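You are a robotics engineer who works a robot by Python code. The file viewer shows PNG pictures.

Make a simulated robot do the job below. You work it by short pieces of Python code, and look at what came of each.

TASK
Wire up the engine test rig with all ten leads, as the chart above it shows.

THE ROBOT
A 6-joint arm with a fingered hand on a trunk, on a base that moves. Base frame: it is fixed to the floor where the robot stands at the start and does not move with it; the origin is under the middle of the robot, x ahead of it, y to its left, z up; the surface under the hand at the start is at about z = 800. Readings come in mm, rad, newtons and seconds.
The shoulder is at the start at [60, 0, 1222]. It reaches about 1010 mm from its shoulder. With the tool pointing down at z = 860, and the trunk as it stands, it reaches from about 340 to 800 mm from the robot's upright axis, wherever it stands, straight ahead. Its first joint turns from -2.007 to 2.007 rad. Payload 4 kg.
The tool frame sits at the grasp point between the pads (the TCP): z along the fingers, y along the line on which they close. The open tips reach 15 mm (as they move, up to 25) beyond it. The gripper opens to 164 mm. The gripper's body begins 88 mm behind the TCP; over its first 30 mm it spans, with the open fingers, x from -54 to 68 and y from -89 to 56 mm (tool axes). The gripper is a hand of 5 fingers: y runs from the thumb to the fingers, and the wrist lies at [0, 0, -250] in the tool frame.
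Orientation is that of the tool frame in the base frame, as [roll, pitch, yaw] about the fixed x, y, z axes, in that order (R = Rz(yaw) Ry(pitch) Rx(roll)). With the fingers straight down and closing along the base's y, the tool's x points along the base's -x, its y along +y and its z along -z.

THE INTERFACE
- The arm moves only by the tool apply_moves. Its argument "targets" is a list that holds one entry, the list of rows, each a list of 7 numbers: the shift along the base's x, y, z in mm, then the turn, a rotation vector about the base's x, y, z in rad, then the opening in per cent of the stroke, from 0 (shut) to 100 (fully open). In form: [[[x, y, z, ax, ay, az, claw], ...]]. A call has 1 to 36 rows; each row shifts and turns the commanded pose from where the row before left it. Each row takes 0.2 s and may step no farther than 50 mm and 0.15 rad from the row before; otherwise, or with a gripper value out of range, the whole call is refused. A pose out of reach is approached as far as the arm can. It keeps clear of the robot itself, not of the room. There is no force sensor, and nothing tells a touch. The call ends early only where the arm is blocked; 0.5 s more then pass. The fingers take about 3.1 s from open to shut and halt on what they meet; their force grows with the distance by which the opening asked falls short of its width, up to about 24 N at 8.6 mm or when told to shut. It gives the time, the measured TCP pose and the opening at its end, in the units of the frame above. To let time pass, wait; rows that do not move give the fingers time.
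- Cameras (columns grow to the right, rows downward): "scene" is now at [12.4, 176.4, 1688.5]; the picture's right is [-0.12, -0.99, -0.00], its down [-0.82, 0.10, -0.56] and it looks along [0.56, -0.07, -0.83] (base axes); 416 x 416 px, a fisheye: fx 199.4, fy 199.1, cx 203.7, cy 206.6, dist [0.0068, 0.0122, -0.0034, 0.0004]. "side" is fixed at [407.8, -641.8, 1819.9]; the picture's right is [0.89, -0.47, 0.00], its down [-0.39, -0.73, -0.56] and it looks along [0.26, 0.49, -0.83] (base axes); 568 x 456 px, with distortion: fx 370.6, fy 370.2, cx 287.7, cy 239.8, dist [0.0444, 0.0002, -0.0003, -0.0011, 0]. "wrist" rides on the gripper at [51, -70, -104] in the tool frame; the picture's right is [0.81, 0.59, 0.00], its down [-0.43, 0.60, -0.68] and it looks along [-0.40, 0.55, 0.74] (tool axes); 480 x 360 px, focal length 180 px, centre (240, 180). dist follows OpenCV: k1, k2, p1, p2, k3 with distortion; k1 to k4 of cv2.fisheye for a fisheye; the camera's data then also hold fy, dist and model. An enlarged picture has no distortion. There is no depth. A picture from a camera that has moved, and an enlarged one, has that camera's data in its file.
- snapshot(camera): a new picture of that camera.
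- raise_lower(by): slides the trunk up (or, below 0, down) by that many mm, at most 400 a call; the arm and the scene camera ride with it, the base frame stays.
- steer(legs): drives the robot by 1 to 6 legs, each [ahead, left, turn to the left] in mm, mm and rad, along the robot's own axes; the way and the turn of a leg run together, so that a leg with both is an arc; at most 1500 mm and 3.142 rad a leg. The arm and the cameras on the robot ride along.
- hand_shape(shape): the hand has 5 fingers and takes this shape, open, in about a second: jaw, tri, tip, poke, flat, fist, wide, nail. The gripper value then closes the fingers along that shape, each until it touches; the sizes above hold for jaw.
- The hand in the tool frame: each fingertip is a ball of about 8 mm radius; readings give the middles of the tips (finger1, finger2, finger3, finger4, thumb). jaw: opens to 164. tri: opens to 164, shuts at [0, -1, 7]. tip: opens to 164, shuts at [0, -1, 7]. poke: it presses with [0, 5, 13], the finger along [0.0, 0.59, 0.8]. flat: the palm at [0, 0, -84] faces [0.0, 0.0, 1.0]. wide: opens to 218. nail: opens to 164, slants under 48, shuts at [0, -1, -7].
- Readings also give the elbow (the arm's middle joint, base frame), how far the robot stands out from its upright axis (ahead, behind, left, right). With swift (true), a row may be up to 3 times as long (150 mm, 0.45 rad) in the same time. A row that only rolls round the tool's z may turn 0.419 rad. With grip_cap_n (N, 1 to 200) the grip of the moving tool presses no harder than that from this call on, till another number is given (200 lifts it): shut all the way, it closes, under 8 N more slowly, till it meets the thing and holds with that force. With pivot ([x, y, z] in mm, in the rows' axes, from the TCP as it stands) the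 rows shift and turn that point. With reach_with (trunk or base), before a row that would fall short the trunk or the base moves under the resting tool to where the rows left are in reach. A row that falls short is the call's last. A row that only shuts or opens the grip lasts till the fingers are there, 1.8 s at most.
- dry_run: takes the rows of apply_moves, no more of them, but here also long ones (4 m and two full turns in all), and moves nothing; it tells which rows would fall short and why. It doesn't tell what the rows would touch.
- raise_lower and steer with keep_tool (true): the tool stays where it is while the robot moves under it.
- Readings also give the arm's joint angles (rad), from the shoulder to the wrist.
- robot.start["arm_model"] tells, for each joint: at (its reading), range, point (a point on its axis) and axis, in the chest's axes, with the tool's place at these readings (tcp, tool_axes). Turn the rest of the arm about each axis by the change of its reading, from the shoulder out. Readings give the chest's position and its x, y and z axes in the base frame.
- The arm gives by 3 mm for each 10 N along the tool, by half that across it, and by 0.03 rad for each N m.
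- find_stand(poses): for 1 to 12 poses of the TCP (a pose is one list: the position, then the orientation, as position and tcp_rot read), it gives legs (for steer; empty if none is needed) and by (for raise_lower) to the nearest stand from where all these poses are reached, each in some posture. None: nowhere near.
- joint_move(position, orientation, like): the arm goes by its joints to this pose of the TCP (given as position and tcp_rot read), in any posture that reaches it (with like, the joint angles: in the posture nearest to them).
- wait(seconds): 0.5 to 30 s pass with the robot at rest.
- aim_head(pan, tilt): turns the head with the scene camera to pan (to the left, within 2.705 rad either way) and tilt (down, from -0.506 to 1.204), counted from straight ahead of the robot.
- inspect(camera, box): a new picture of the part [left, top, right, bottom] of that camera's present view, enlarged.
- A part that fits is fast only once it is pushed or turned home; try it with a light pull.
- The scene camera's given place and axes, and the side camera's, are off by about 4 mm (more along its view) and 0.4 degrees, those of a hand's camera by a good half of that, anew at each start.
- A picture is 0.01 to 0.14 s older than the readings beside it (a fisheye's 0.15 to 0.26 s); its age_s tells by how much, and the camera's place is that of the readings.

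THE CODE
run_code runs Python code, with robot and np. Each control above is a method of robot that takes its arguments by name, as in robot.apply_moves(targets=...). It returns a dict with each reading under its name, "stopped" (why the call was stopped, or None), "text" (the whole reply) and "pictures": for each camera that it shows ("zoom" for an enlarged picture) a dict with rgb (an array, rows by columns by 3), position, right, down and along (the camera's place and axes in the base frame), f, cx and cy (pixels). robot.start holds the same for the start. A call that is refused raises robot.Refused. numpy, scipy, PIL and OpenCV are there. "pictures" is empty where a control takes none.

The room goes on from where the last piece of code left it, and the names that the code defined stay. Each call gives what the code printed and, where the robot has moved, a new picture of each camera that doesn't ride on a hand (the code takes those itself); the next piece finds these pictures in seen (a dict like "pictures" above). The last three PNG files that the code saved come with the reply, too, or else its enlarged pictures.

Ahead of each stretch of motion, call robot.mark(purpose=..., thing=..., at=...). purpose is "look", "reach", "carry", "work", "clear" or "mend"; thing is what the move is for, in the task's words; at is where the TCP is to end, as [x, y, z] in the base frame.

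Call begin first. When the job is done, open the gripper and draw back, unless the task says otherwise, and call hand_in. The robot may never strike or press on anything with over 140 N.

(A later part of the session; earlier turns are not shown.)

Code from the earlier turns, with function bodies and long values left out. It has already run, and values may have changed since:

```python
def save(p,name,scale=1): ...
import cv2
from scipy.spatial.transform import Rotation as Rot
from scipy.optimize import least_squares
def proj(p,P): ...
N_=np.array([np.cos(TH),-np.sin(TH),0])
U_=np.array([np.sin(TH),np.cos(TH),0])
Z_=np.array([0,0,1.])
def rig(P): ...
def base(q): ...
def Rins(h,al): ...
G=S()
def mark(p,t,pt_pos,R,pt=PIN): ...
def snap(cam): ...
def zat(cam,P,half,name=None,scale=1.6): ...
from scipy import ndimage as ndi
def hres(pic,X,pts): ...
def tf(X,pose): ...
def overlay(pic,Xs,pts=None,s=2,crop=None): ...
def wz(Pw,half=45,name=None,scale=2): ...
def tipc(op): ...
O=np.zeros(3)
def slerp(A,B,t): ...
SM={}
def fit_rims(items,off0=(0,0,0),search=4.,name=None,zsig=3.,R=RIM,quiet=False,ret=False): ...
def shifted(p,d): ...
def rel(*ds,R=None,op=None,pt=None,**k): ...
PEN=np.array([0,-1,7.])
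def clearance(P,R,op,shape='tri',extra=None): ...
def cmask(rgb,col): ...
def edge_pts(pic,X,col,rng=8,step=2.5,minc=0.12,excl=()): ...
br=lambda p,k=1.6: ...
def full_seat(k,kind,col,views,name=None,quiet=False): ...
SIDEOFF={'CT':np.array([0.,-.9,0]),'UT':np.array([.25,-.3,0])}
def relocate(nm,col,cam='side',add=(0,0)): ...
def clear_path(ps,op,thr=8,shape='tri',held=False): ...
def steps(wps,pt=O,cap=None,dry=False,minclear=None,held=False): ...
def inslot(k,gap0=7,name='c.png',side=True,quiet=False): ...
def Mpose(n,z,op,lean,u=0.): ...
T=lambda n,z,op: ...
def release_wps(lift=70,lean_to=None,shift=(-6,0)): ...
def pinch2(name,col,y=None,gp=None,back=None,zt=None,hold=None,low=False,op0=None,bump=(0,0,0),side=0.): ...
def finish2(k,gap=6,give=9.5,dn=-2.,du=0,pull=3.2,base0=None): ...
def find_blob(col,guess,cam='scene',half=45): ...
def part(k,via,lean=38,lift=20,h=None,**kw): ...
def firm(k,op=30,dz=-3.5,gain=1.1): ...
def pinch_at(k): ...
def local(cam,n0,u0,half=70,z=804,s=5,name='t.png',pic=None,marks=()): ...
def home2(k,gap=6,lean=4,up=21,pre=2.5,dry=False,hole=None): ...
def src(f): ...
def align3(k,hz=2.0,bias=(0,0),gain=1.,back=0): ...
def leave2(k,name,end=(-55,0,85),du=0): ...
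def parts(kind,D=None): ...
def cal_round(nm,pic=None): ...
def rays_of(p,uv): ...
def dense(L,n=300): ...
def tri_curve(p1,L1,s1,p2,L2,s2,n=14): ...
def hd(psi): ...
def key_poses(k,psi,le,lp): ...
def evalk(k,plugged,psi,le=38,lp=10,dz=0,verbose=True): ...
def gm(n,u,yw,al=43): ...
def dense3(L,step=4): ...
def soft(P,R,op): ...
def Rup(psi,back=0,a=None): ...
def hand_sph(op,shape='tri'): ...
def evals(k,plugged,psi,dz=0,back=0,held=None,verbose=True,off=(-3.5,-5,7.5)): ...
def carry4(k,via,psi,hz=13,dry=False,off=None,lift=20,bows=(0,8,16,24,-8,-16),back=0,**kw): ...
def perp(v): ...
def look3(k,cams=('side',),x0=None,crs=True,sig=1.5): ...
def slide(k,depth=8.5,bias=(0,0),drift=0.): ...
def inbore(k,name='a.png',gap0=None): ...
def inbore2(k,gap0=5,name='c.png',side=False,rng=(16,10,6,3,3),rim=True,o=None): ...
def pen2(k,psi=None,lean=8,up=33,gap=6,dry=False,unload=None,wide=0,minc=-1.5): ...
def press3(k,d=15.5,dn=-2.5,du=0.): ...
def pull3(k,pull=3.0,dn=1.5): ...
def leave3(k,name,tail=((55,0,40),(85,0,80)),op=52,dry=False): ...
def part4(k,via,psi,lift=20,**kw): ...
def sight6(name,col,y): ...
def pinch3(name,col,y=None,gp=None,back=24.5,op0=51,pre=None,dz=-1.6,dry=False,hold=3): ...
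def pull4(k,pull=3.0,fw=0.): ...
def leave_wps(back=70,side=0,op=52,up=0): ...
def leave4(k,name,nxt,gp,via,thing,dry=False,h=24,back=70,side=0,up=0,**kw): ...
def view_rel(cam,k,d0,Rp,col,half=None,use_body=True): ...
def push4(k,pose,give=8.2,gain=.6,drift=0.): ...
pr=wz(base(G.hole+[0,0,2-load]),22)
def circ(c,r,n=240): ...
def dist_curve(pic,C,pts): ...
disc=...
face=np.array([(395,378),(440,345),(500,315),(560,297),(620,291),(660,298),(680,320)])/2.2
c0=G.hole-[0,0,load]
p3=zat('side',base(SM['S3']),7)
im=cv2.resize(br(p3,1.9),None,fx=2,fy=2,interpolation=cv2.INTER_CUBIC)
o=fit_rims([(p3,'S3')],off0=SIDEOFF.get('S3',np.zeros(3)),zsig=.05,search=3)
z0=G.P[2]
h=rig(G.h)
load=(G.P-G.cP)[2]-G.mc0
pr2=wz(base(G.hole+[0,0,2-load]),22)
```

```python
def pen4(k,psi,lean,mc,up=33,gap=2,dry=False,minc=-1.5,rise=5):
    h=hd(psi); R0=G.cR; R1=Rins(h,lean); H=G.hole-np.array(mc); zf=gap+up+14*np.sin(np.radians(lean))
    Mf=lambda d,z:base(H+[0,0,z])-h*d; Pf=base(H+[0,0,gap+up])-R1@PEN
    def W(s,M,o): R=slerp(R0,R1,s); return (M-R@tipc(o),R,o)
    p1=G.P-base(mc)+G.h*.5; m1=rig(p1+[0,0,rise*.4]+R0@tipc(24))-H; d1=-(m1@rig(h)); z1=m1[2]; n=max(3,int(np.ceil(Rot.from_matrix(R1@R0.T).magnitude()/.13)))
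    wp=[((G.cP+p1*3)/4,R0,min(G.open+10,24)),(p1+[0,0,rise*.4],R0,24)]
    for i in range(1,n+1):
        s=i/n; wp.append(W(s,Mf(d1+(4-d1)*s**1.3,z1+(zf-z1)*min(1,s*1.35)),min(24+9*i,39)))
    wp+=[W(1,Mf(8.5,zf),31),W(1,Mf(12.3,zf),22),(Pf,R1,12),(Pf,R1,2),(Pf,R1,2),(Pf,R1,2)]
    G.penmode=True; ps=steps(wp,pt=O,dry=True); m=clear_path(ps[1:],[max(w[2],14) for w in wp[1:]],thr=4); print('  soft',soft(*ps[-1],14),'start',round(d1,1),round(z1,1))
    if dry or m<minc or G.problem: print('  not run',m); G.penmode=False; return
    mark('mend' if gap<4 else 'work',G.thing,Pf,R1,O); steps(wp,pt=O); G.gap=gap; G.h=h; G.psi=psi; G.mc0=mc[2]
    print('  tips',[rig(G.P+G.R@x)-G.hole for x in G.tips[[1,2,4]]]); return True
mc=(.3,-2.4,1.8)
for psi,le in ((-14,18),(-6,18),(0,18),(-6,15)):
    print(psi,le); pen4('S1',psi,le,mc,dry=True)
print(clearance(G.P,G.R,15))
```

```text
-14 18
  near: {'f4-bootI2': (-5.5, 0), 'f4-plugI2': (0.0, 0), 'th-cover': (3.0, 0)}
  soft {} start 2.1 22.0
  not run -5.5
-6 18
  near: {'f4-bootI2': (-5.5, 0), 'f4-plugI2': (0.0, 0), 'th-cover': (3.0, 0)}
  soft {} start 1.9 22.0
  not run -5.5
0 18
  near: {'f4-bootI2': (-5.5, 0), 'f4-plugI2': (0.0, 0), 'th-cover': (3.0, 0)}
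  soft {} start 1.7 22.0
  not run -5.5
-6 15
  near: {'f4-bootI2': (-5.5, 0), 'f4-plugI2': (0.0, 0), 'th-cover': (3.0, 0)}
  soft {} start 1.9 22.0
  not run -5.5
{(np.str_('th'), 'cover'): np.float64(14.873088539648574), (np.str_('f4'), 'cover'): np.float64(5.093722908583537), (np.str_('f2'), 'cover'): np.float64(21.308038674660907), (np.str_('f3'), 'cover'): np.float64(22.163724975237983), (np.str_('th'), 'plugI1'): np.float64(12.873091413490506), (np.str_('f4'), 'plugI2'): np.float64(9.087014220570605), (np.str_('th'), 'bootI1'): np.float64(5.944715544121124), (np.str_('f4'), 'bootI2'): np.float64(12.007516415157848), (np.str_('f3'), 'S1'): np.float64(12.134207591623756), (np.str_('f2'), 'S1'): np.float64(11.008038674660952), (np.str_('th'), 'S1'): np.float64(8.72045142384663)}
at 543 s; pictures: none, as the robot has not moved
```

```python
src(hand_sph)
def pen5(k,psi,lean,mc,up=33,gap=2,dry=False,minc=-1.5):
    h=hd(psi); R0=G.cR; R1=Rins(h,lean); H=G.hole-np.array(mc); zf=gap+up+14*np.sin(np.radians(lean))
    Mf=lambda d,z:base(H+[0,0,z])-h*d; Pf=base(H+[0,0,gap+up])-R1@PEN
    def W(s,M,o): R=slerp(R0,R1,s); return (M-R@tipc(o),R,o)
    p1=G.P-base(mc)+G.h*2
    wp=[(p1-[0,0,1],R0,G.open),(p1+G.h*1+[0,0,7],slerp(R0,R1,.15),12),W(.45,Mf(-6,zf-3),22),W(.75,Mf(-2,zf),31),W(1,Mf(3,zf),38),W(1,Mf(8.5,zf),31),W(1,Mf(12.3,zf),22),(Pf,R1,12),(Pf,R1,2),(Pf,R1,2),(Pf,R1,2)]
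    G.penmode=True; ps=steps(wp,pt=O,dry=True); m=clear_path(ps[1:],[max(w[2],14) for w in wp[1:]],thr=4); print('  soft',soft(*ps[-1],14))
    if dry or m<minc or G.problem: print('  not run',m); G.penmode=False; return ps
    mark('mend',G.thing,Pf,R1,O); steps(wp,pt=O); G.gap=gap; G.h=h; G.psi=psi; G.mc0=mc[2]
    print('  tips',[rig(G.P+G.R@x)-G.hole for x in G.tips[[1,2,4]]])
for psi,le in ((-14,18),(-6,18),(0,18),(-6,15)):
    print(psi,le); ps=pen5('S1',psi,le,mc,dry=True)
print(np.array([rig(P) for P,R in ps]).round(1))
```

```text
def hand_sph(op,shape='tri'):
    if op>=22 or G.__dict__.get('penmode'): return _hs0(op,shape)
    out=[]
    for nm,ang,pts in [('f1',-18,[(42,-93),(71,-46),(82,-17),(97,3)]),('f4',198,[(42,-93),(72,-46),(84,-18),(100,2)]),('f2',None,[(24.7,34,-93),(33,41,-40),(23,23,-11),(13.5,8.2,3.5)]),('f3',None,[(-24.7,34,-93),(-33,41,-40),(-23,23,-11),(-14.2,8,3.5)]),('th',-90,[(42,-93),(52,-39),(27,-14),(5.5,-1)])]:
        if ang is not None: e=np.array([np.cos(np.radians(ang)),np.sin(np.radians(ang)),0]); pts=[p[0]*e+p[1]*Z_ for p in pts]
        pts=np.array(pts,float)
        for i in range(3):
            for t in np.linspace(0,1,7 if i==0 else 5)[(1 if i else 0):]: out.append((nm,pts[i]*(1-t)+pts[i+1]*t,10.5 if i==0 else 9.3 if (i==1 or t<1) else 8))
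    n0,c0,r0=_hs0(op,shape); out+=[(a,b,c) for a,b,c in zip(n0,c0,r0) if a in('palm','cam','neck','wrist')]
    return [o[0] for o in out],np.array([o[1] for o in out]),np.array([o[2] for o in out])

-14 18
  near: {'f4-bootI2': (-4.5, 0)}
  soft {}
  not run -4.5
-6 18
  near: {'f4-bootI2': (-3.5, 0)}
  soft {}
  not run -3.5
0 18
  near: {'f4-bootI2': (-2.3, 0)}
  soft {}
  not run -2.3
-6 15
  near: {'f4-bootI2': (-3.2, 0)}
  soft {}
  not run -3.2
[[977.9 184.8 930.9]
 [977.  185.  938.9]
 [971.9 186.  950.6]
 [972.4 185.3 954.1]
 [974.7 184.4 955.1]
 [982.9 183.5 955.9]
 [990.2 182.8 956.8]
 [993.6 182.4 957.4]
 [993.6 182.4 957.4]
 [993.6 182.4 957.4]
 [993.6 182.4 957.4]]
at 543 s; pictures: none, as the robot has not moved
```

```python
pen5('S1',-8,18,mc,minc=-5)
pr=wz(base(G.hole+[0,0,14]),36); save(br(pr,1.8),'a.png',1.8); S2=zat('side',base(SM['S1']+[0,0,18]),14); save(br(S2,1.6),'s.png',1.4)
```

```text
near: {'f4-bootI2': (-3.8, 0)}
  soft {}
t 546.1 stopped None | tcp rig [992.57 180.97 958.1 ] meas-cmd [-0.72 -1.51  0.74] rot [2.2 8.4 5.5] w 17.2 q [-0.17  1.13  0.76 -0.16  0.97  0.54]
   tips [[91.4, -30.0, 3.8], [11.4, 5.9, 4.1], [-12.0, -2.6, 0.1], [-93.0, -31.3, 3.5], [0.0, -4.2, -1.6]]
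  tips [array([ 6.1 , 11.44, 38.78]), array([ -6.25, -10.5 ,  40.02]), array([-6.66,  1.66, 41.17])]
at 546 s; pictures: scene, side, a.png, s.png
```

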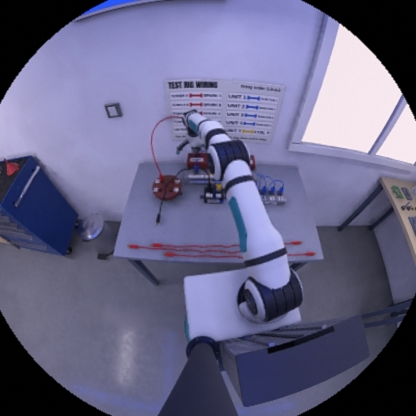

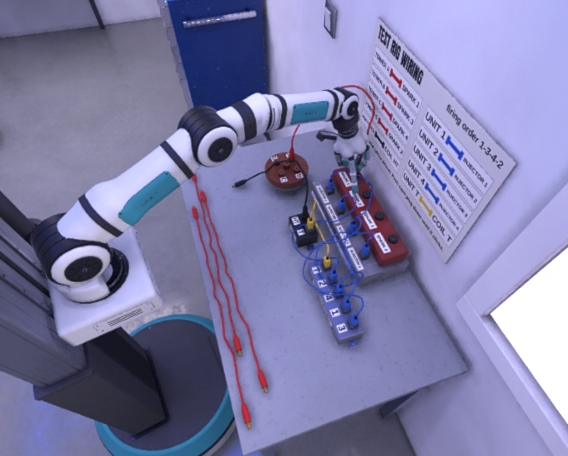

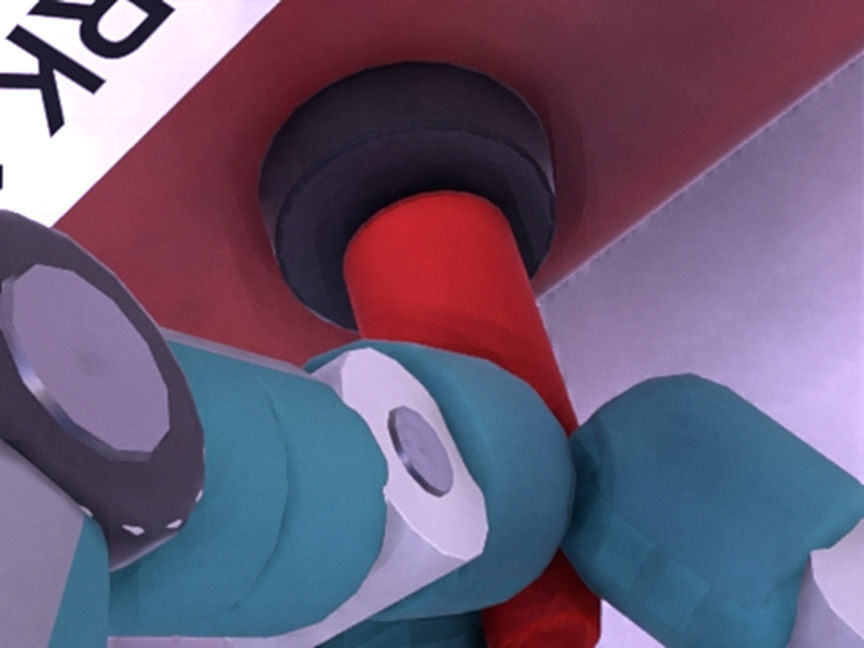

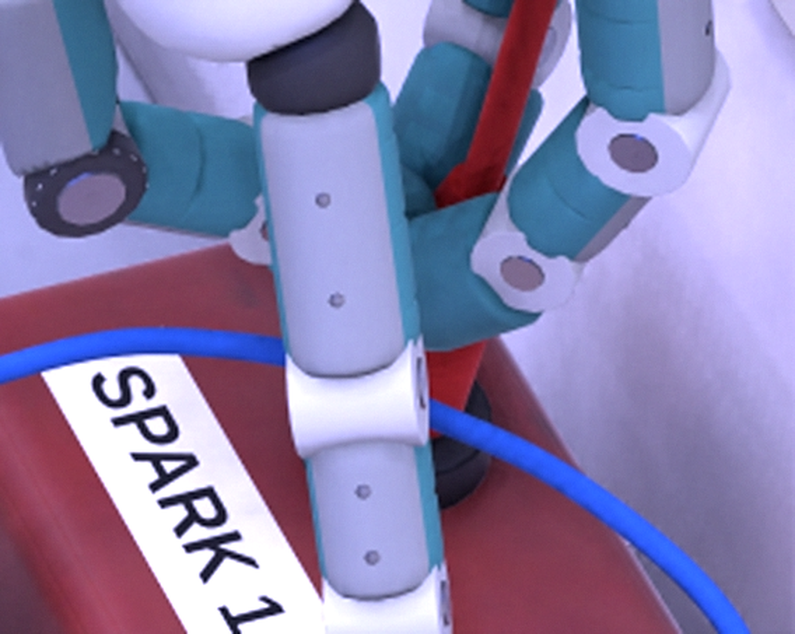

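```python
G.mc0=1.0
def gapfit(k,load,Rd=13.85,name='c.png',half=26):
    """gap of a red plug from the socket's outer top edge and the face edge (wrist view)"""
    c0=G.hole-[0,0,load]; pr=wz(base(c0+[0,0,2]),half); return pr,c0
press3('S1',d=10.5,dn=0.)
```

```text
t 547.1 stopped None | tcp rig [992.89 182.84 958.2 ] meas-cmd [-0.4   0.36 11.34] rot [2.1 0.3 6.5] w 15.3 q [-0.18  1.14  0.76 -0.17  0.96  0.54]
   tips [[88.4, -28.8, 5.3], [10.0, 5.7, 4.0], [-12.0, -2.6, 0.1], [-95.4, -30.8, 3.4], [0.2, -2.4, -1.1]]
  went down -0.1, give 10.3
  tips [array([ 6.02, 11.97, 38.98]), array([-5.92, -8.63, 40.08]), array([-4.48,  3.48, 41.31])]
at 547 s; pictures: scene, side, a.png, s.png
```

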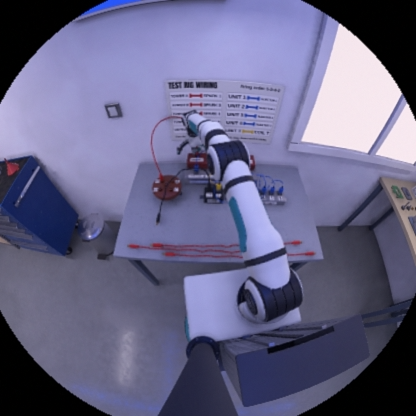

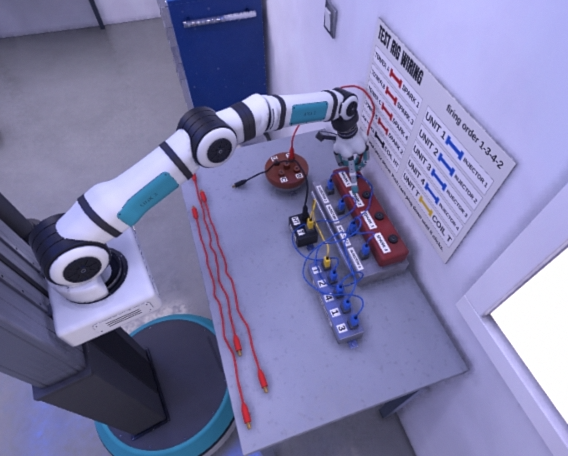

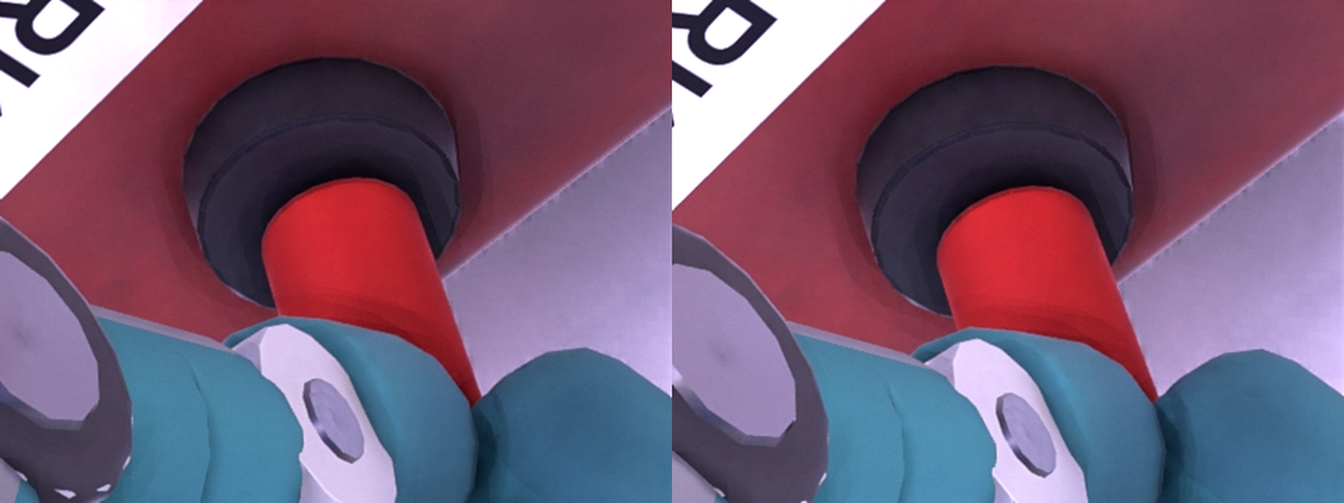

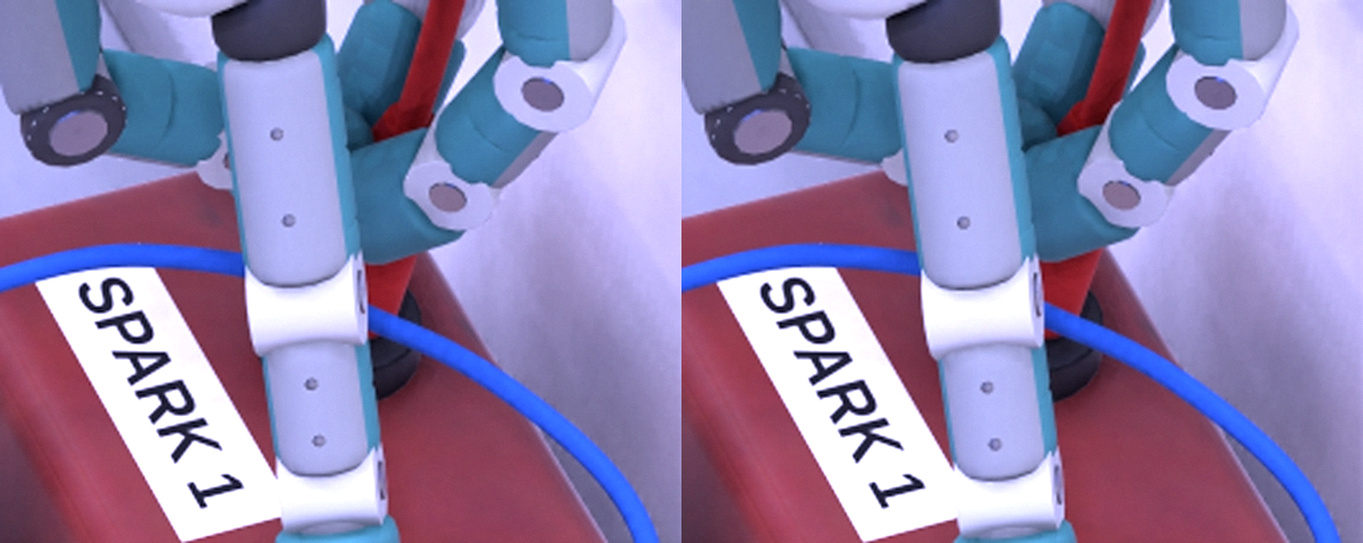

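```python
load=(G.P-G.cP)[2]-G.mc0
pr=wz(base(G.hole+[0,0,2]),22); save(br(pr,2.4),'a.png',2.4)
pa=zat('side',base(SM['A']+[0,0,16]),8); save(br(pa,1.7),'s.png',2)
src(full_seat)
```

```text
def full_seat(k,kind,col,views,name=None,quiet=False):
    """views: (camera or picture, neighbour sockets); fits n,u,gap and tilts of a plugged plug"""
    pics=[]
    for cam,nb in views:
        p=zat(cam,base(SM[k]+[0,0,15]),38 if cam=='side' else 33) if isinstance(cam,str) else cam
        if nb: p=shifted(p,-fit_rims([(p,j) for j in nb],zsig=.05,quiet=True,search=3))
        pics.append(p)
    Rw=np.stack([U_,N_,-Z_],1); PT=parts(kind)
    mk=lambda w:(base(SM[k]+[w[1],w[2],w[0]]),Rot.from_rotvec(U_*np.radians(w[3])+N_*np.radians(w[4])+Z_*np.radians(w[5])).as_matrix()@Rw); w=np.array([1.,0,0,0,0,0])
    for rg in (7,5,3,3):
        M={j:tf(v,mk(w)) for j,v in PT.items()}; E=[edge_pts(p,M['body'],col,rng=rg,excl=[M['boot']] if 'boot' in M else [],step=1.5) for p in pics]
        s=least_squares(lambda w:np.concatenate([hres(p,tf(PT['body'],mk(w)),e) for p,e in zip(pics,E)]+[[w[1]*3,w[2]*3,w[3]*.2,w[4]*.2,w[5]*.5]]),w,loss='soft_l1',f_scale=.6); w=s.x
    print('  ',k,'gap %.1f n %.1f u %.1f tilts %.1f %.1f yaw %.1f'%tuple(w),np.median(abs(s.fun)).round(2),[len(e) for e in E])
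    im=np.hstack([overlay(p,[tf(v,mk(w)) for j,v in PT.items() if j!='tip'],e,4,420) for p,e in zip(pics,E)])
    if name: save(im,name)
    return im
at 547 s; pictures: a.png, s.png
```

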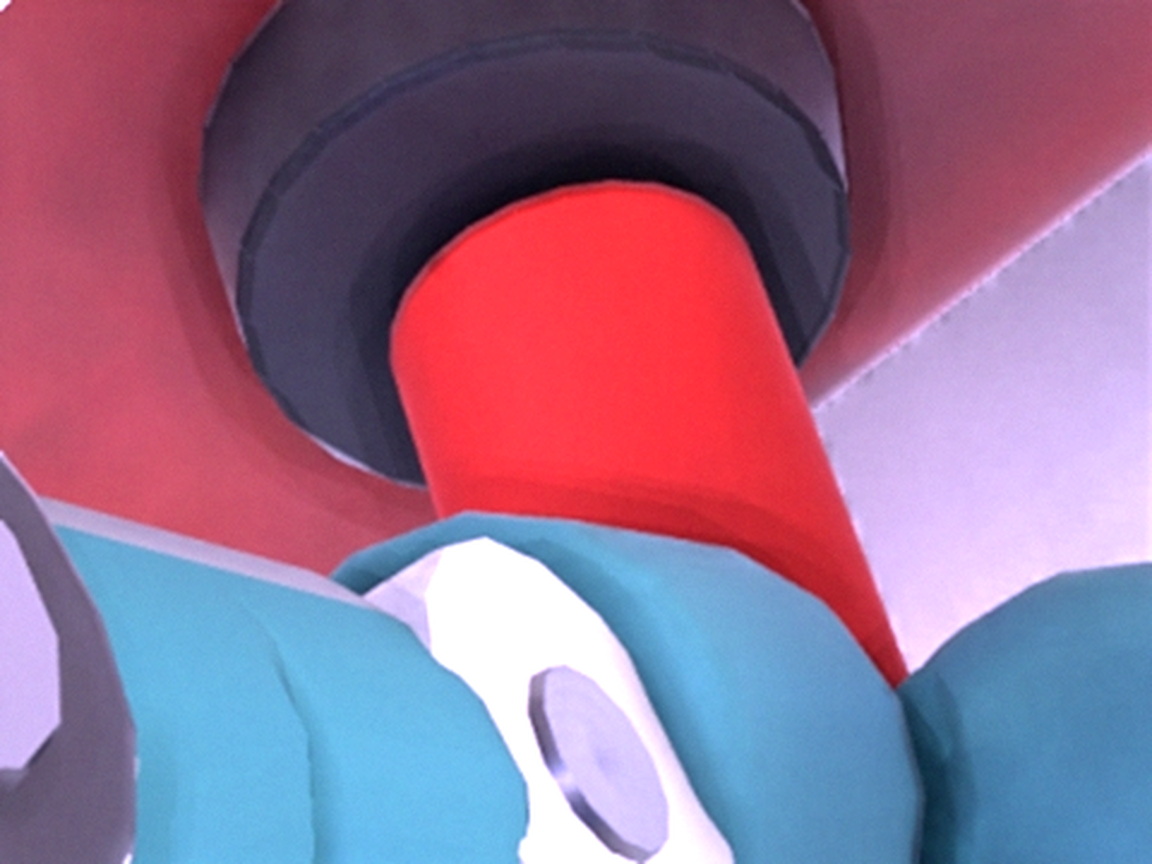

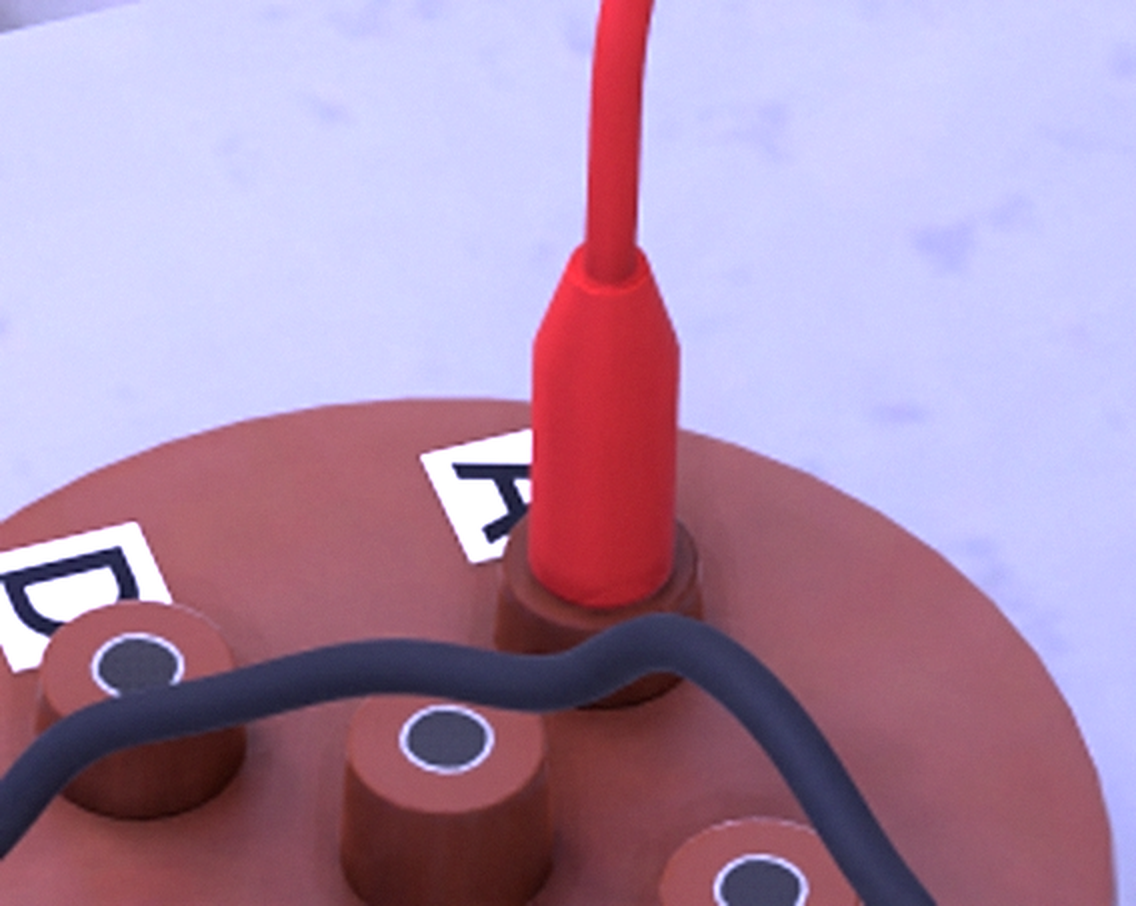

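```python
disc=np.array([(243,290),(250,235),(275,180),(320,132),(370,98),(420,68),(480,48),(560,38),(640,42),(700,58),(760,88),(810,135),(840,195),(846,250),(832,312),(805,355),(420,484),(350,458),(290,415),(252,355)])/2.4
c0=G.hole-[0,0,load]; Rw=np.stack([U_,N_,-Z_],1); PT=parts('round')
def seatw(pr,disc,c0,Rd=13.85,col='red'):
    mk=lambda w:(base(w[:3]+[0,0,w[3]]),Rot.from_rotvec(U_*np.radians(w[4])+N_*np.radians(w[5])).as_matrix()@Rw)
    s=least_squares(lambda w:dist_curve(pr,circ(w,Rd),disc),c0,loss='soft_l1'); w=np.r_[s.x,1,0,0]
    for rg in (10,5,3):
        e=edge_pts(pr,tf(PT['body'],mk(w)),col,rng=rg,step=3)
        dt=ndi.distance_transform_edt(~ndi.binary_opening(cmask(pr['rgb'],'teal'))); e=e[dt[e[:,1].astype(int),e[:,0].astype(int)]>6]
        s=least_squares(lambda w:np.r_[dist_curve(pr,circ(w[:3]-[0,0,.2],Rd),disc)*2,hres(pr,tf(PT['body'],mk(w)),e),w[4:]*.1],w,loss='soft_l1'); w=s.x
    print('  centre',w[:3]-c0,'gap %.2f tilts %.1f %.1f'%tuple(w[3:]),np.abs(s.fun).mean().round(2),len(e))
    im=overlay(dict(pr,rgb=br(pr,2)),[tf(PT['body'],mk(w))],e,2,None)
    for x in proj(pr,base(circ(w[:3]-[0,0,.2],Rd,80))): cv2.circle(im,tuple(np.round(x*2-.5).astype(int).tolist()),1,(0,255,255),-1)
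    save(im,'c.png'); return w
w=seatw(pr,disc,c0)
im=full_seat('A','round','red',[(shifted(zat('side',base(SM['A']+[0,0,15]),38),-SIDEOFF['A']),[])],'s.png')
```

```text
centre [ 1.16 -1.59  0.8 ] gap 0.60 tilts 24.7 -0.7 1.63 42
   A gap -2.4 n -0.1 u 0.0 tilts 2.3 -4.0 yaw -0.1 0.1 [97]
at 547 s; pictures: c.png, s.png
```

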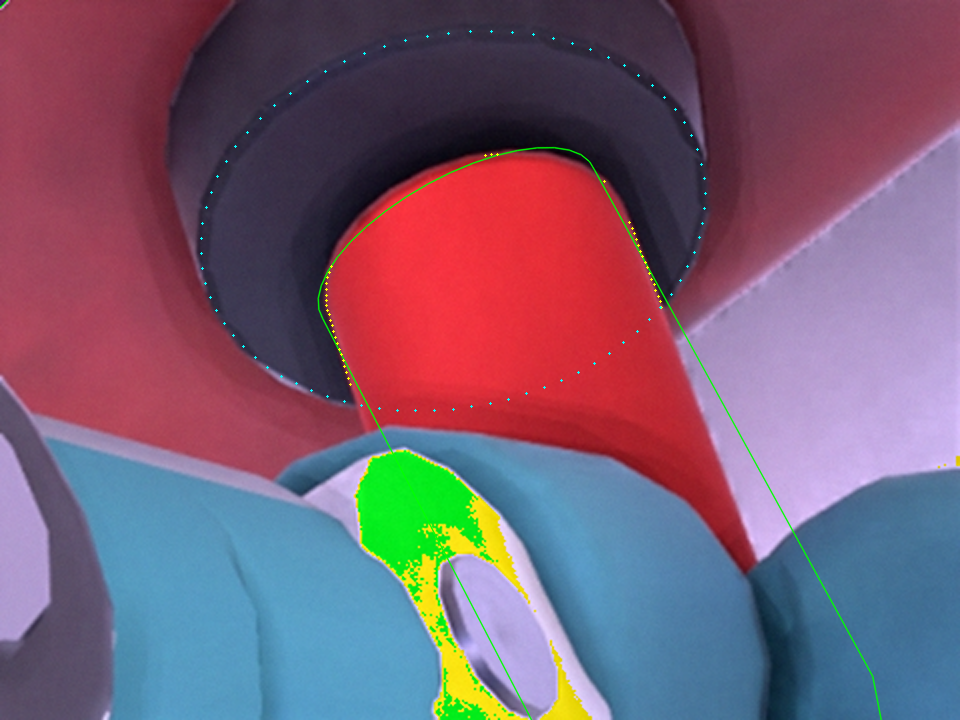

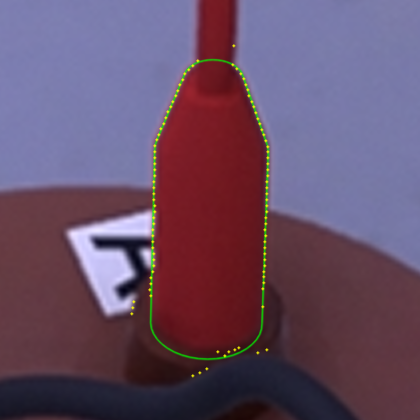

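```python
def seatm(pr,disc,e,c0,Rd=13.85,name='c.png',tw=.3,sc=2,zf=None):
    mk=lambda w:(base(w[:3]+[0,0,w[3]]),Rot.from_rotvec(U_*np.radians(w[4])+N_*np.radians(w[5])).as_matrix()@Rw)
    s=least_squares(lambda w:np.r_[dist_curve(pr,circ(w[:3]-[0,0,.2],Rd),disc),hres(pr,tf(PT['body'],mk(w)),e),w[4:]*tw,(w[2]-c0[2])*(.05 if zf is None else zf)],np.r_[c0,1,0,0],loss='soft_l1'); w=s.x
    print('  centre',w[:3]-c0,'gap %.2f tilts %.1f %.1f'%tuple(w[3:]),np.abs(s.fun).mean().round(2),len(e))
    im=overlay(dict(pr,rgb=br(pr,2).astype(np.uint8)),[tf(PT['body'],mk(w))],e,sc,None)
    for x in proj(pr,base(circ(w[:3]-[0,0,.2],Rd,80))): cv2.circle(im,tuple(np.round(x*sc-.5).astype(int).tolist()),1,(0,255,255),-1)
    save(im,name); return w
e=np.array([(390,345),(400,300),(430,258),(470,225),(520,198),(570,184),(620,180),(670,186),(712,203),(740,232),(395,385),(415,450),(438,515),(765,295),(800,380),(850,515),(905,670)])/2.4
w=seatm(pr,disc,e,c0)
dA=np.array([(505,560),(508,590),(530,613),(565,626),(698,560),(690,535),(680,521),(515,535),(528,521),(695,585),(680,606)])/2
eA=np.array([(530,560),(540,585),(565,601),(600,607),(640,598),(665,578),(674,550),(677,450),(680,350),(531,450),(533,350),(550,303),(665,300)])/2
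w=seatm(pa,dA,eA,SM['A']+SIDEOFF['A'],Rd=11.3,name='s.png',zf=5)
```

```text
centre [ 1.1  -1.49  0.9 ] gap 0.77 tilts 17.1 1.2 1.44 17
  centre [-0.1  -0.76  0.01] gap 0.89 tilts 1.0 -1.0 0.58 13
at 547 s; pictures: c.png, s.png
```

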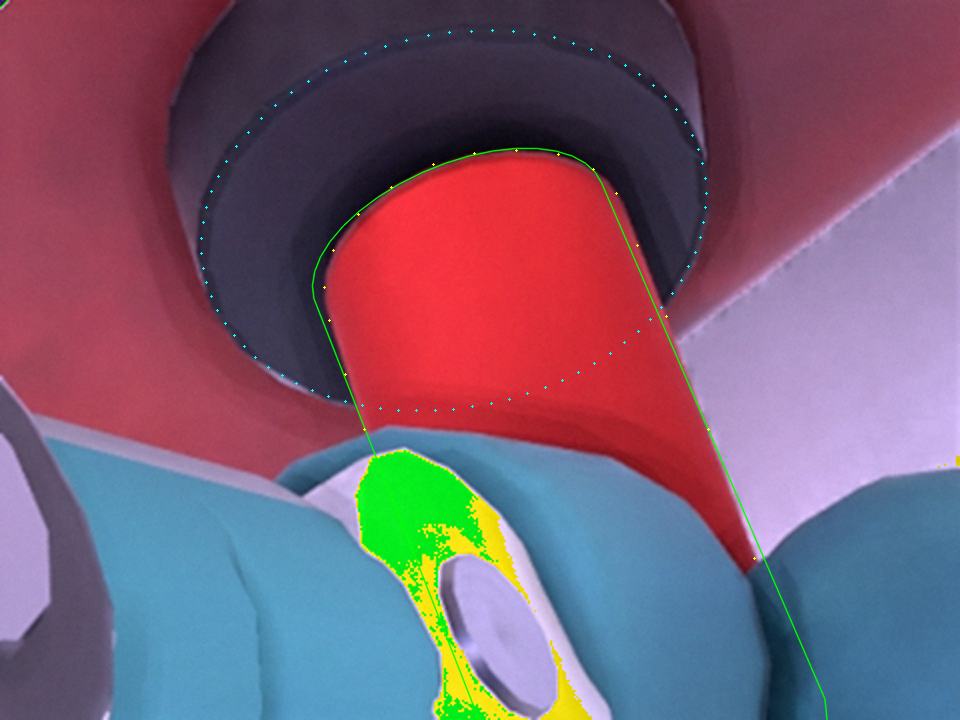

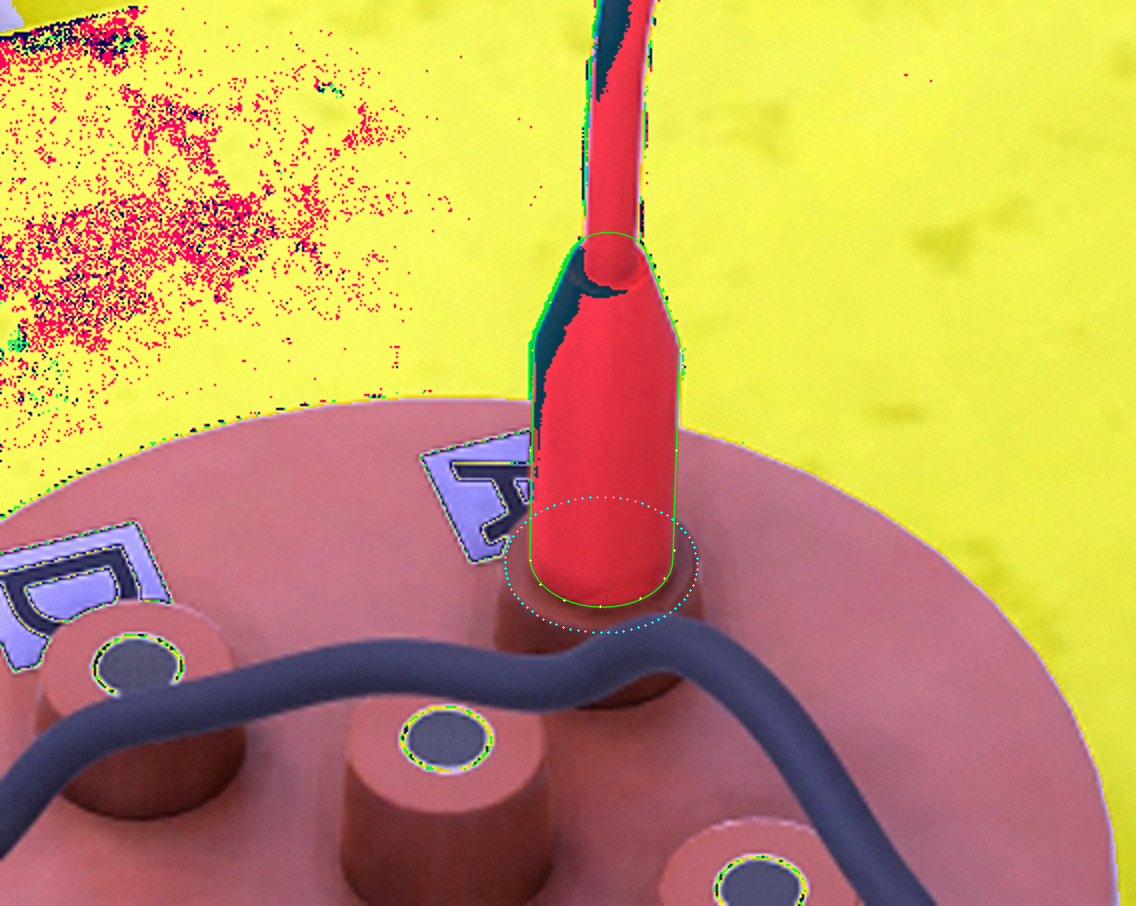

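```python
pull3('S1',dn=0.)
```

```text
t 547.9 stopped None | tcp rig [991.5  182.01 958.9 ] meas-cmd [-1.79 -0.46 -1.3 ] rot [1.3 9.5 6.5] w 14.5 q [-0.17  1.13  0.76 -0.16  0.98  0.54]
   tips [[88.4, -28.8, 5.3], [10.0, 5.7, 4.0], [-12.0, -2.6, 0.1], [-95.4, -30.8, 3.4], [0.0, -3.2, -0.4]]
  came up 0.7, pull 2.3
at 548 s; pictures: scene, side, a.png, s.png
```

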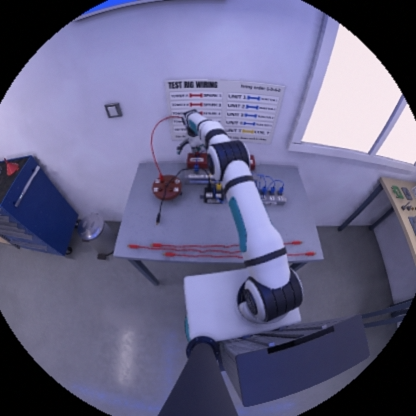

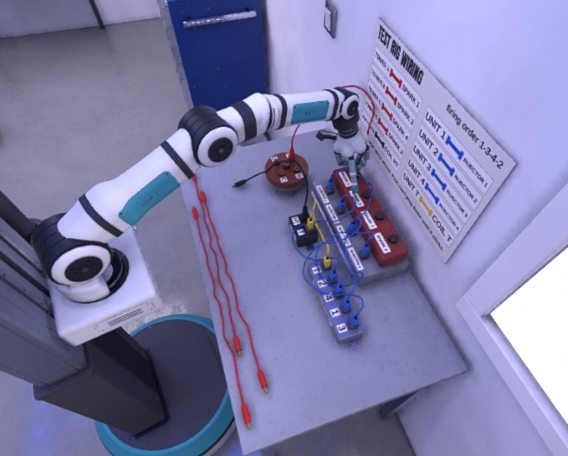

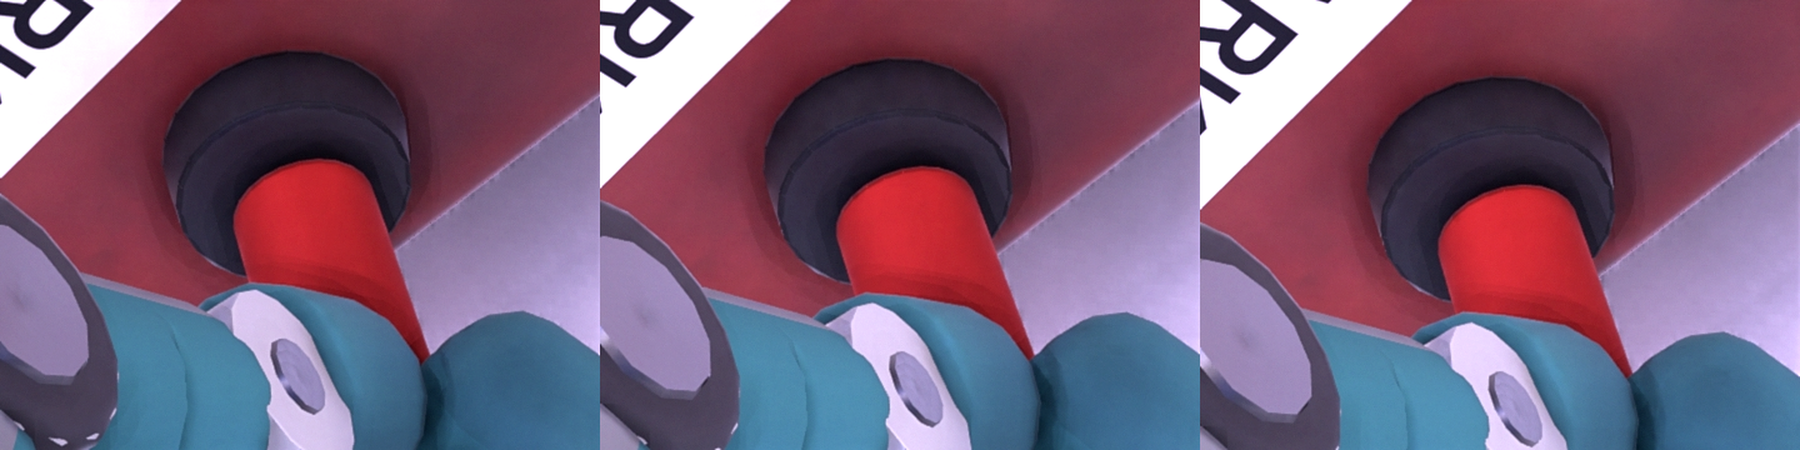

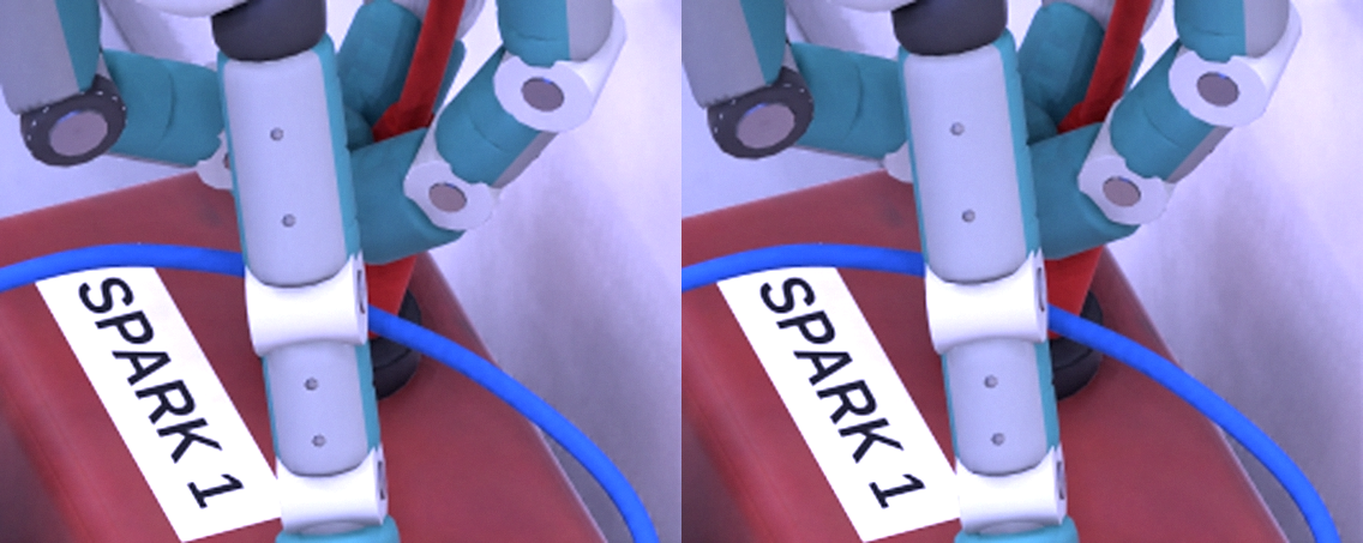

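```python
p=zat('side',base([930,250,1020]),75); save(br(p,1.3),'s.png',2)
p2=zat('scene',base([930,250,1020]),48); save(br(p2,1.3),'t.png',2)
save(br(snap('wrist'),1.4),'a.png',2)
```

```text
at 548 s; pictures: s.png, t.png, a.png
```

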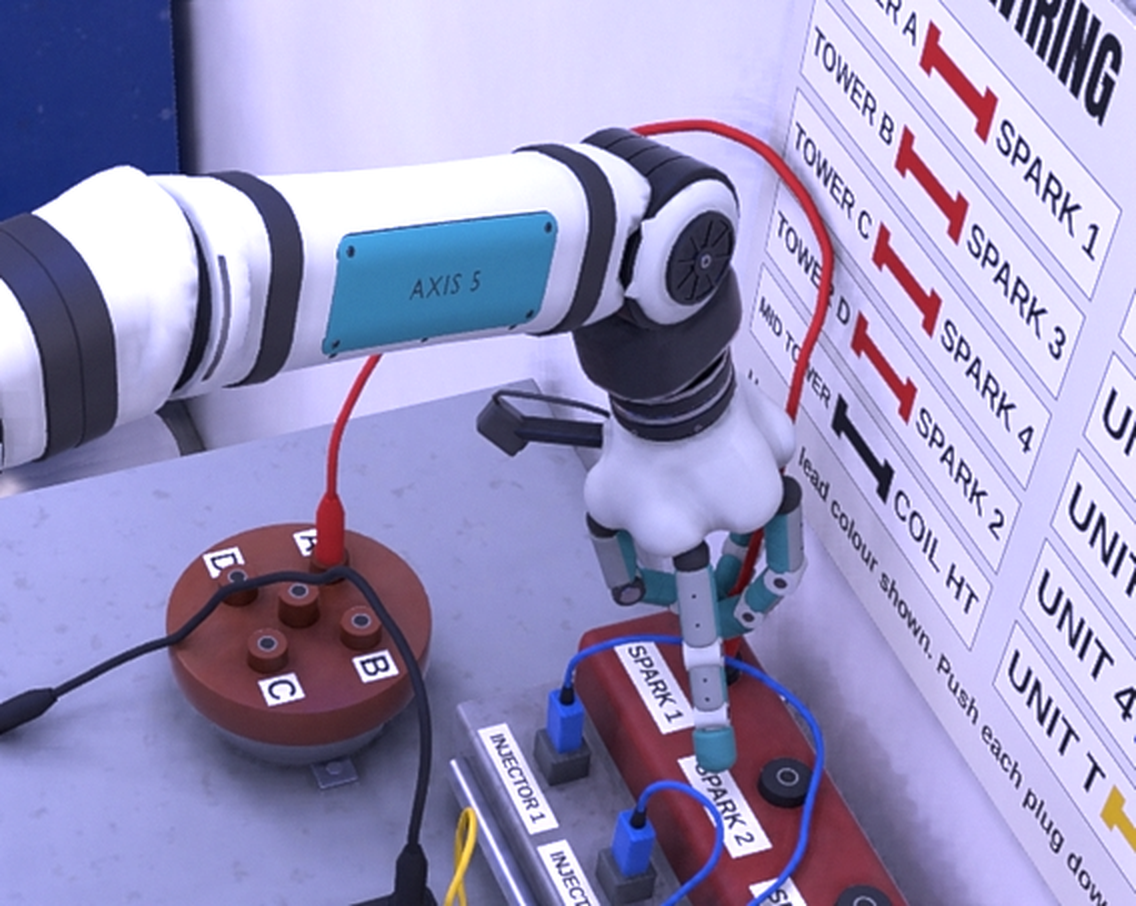

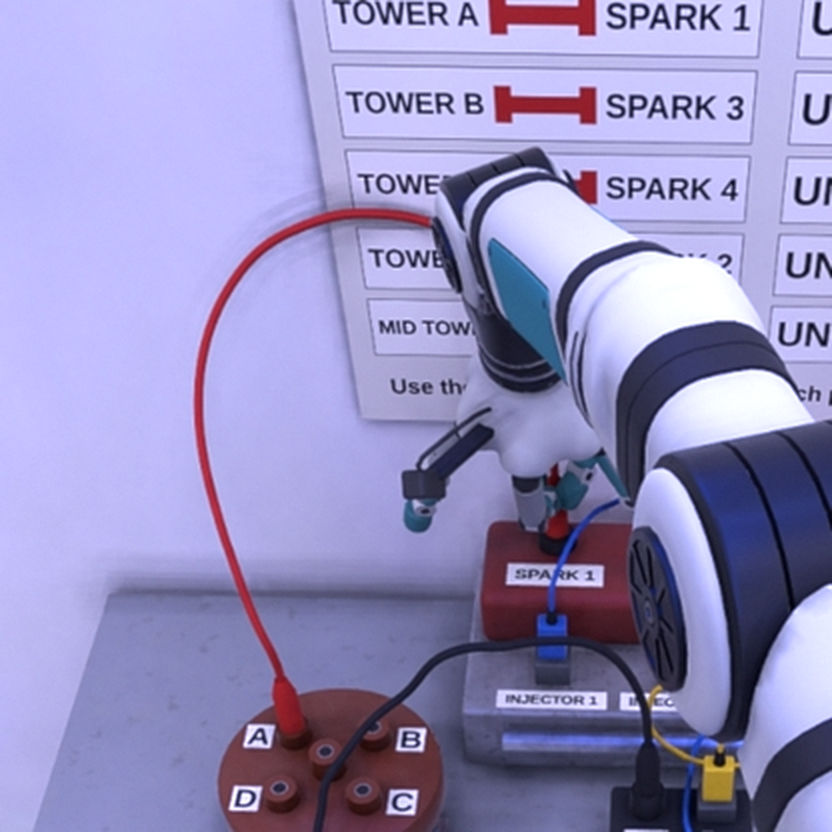

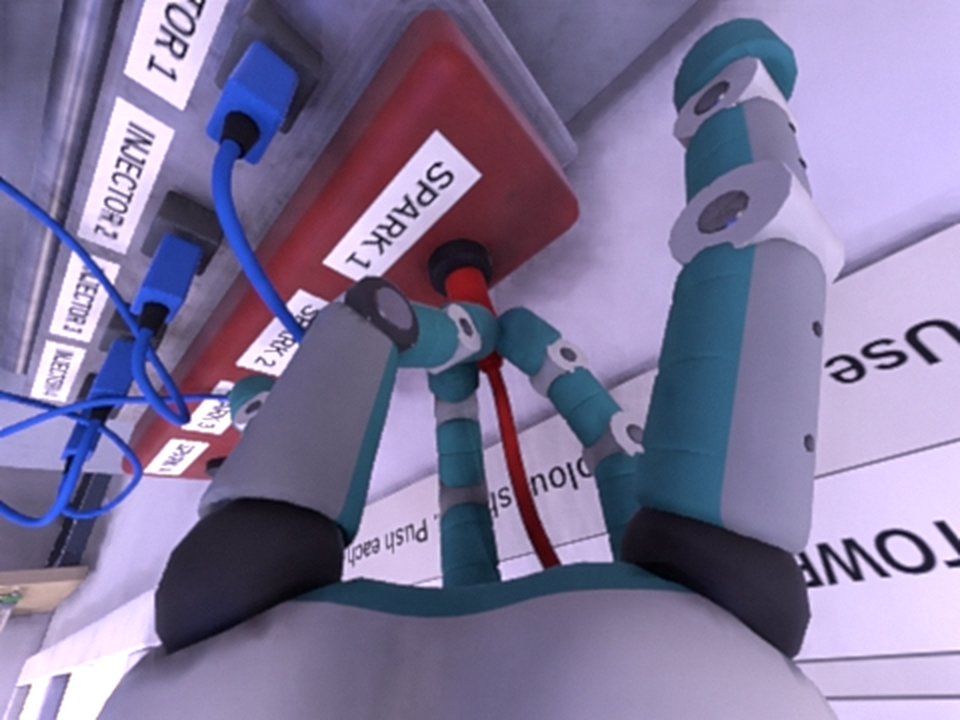

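```python
dzs=(-135,-60,0,40)
for a in ((560,280,120),(570,260,135),(600,230,145),(620,200,150),(640,200,160),(516,-345,-88),(482,477,90),(453,300,90)): gm(*a,43)
y=relocate('r2R','red'); print(y)
```

```text
(560, 280, 120, 43) 0.38(1.03) 0.45(0.96) 0.50(0.92) 0.52(0.90)
(570, 260, 135, 43) 0.21(1.20) 0.30(1.12) 0.35(1.06) 0.38(1.03)
(600, 230, 145, 43) 0.06(1.35) 0.15(1.26) 0.21(1.20) 0.24(1.17)
(620, 200, 150, 43) -0.02(1.44) 0.07(1.35) 0.13(1.29) 0.16(1.26)
(640, 200, 160, 43) -0.15(1.56) -0.06(1.47) -0.00(1.42) 0.02(1.39)
(516, -345, -88, 43) 0.03(0.74) 0.09(0.78) 0.16(0.83) 0.23(0.86)
(482, 477, 90, 43) 0.38(0.51) 0.42(0.59) 0.48(0.65) 0.51(0.69)
(453, 300, 90, 43) -0.05(0.69) 0.01(0.79) 0.09(0.87) 0.16(0.92)
  plug [ 516.03 -344.71  809.1 ] yaw deg -88.3 res 0.05 n 99
[ 516.03 -344.71  809.1    -1.54]
at 548 s; pictures: c.png
```

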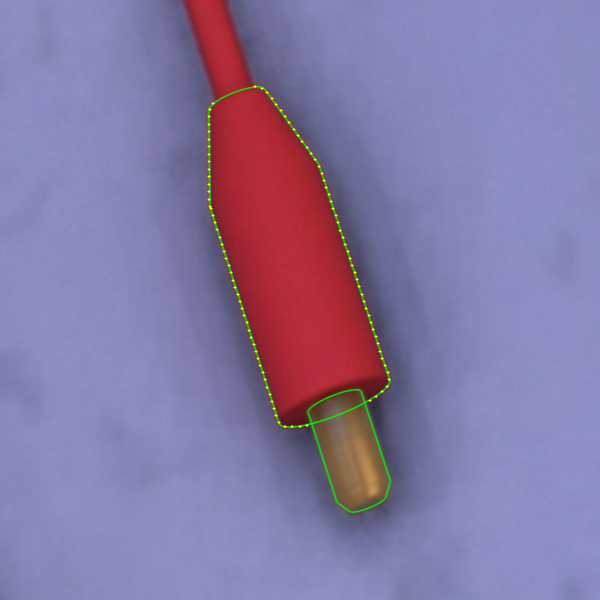

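```python
y=relocate('r2L','red'); print(y)
local('side',495,345,half=50,s=8,name='t.png')
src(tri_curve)
```

```text
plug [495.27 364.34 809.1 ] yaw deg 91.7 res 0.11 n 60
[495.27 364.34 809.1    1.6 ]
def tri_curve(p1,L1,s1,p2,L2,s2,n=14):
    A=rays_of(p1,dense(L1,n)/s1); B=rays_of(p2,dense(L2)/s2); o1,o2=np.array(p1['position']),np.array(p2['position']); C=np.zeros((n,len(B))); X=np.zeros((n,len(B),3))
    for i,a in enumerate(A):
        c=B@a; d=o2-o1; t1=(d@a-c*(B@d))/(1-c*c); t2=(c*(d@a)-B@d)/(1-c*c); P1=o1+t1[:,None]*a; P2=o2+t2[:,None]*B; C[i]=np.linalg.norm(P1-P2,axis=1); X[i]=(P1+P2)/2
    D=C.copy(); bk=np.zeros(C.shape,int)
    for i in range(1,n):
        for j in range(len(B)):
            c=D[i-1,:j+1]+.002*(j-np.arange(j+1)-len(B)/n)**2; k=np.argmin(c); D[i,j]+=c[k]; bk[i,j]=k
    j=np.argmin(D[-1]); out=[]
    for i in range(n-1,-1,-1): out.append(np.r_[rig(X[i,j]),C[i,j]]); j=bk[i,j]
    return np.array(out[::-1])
at 548 s; pictures: c.png, t.png
```

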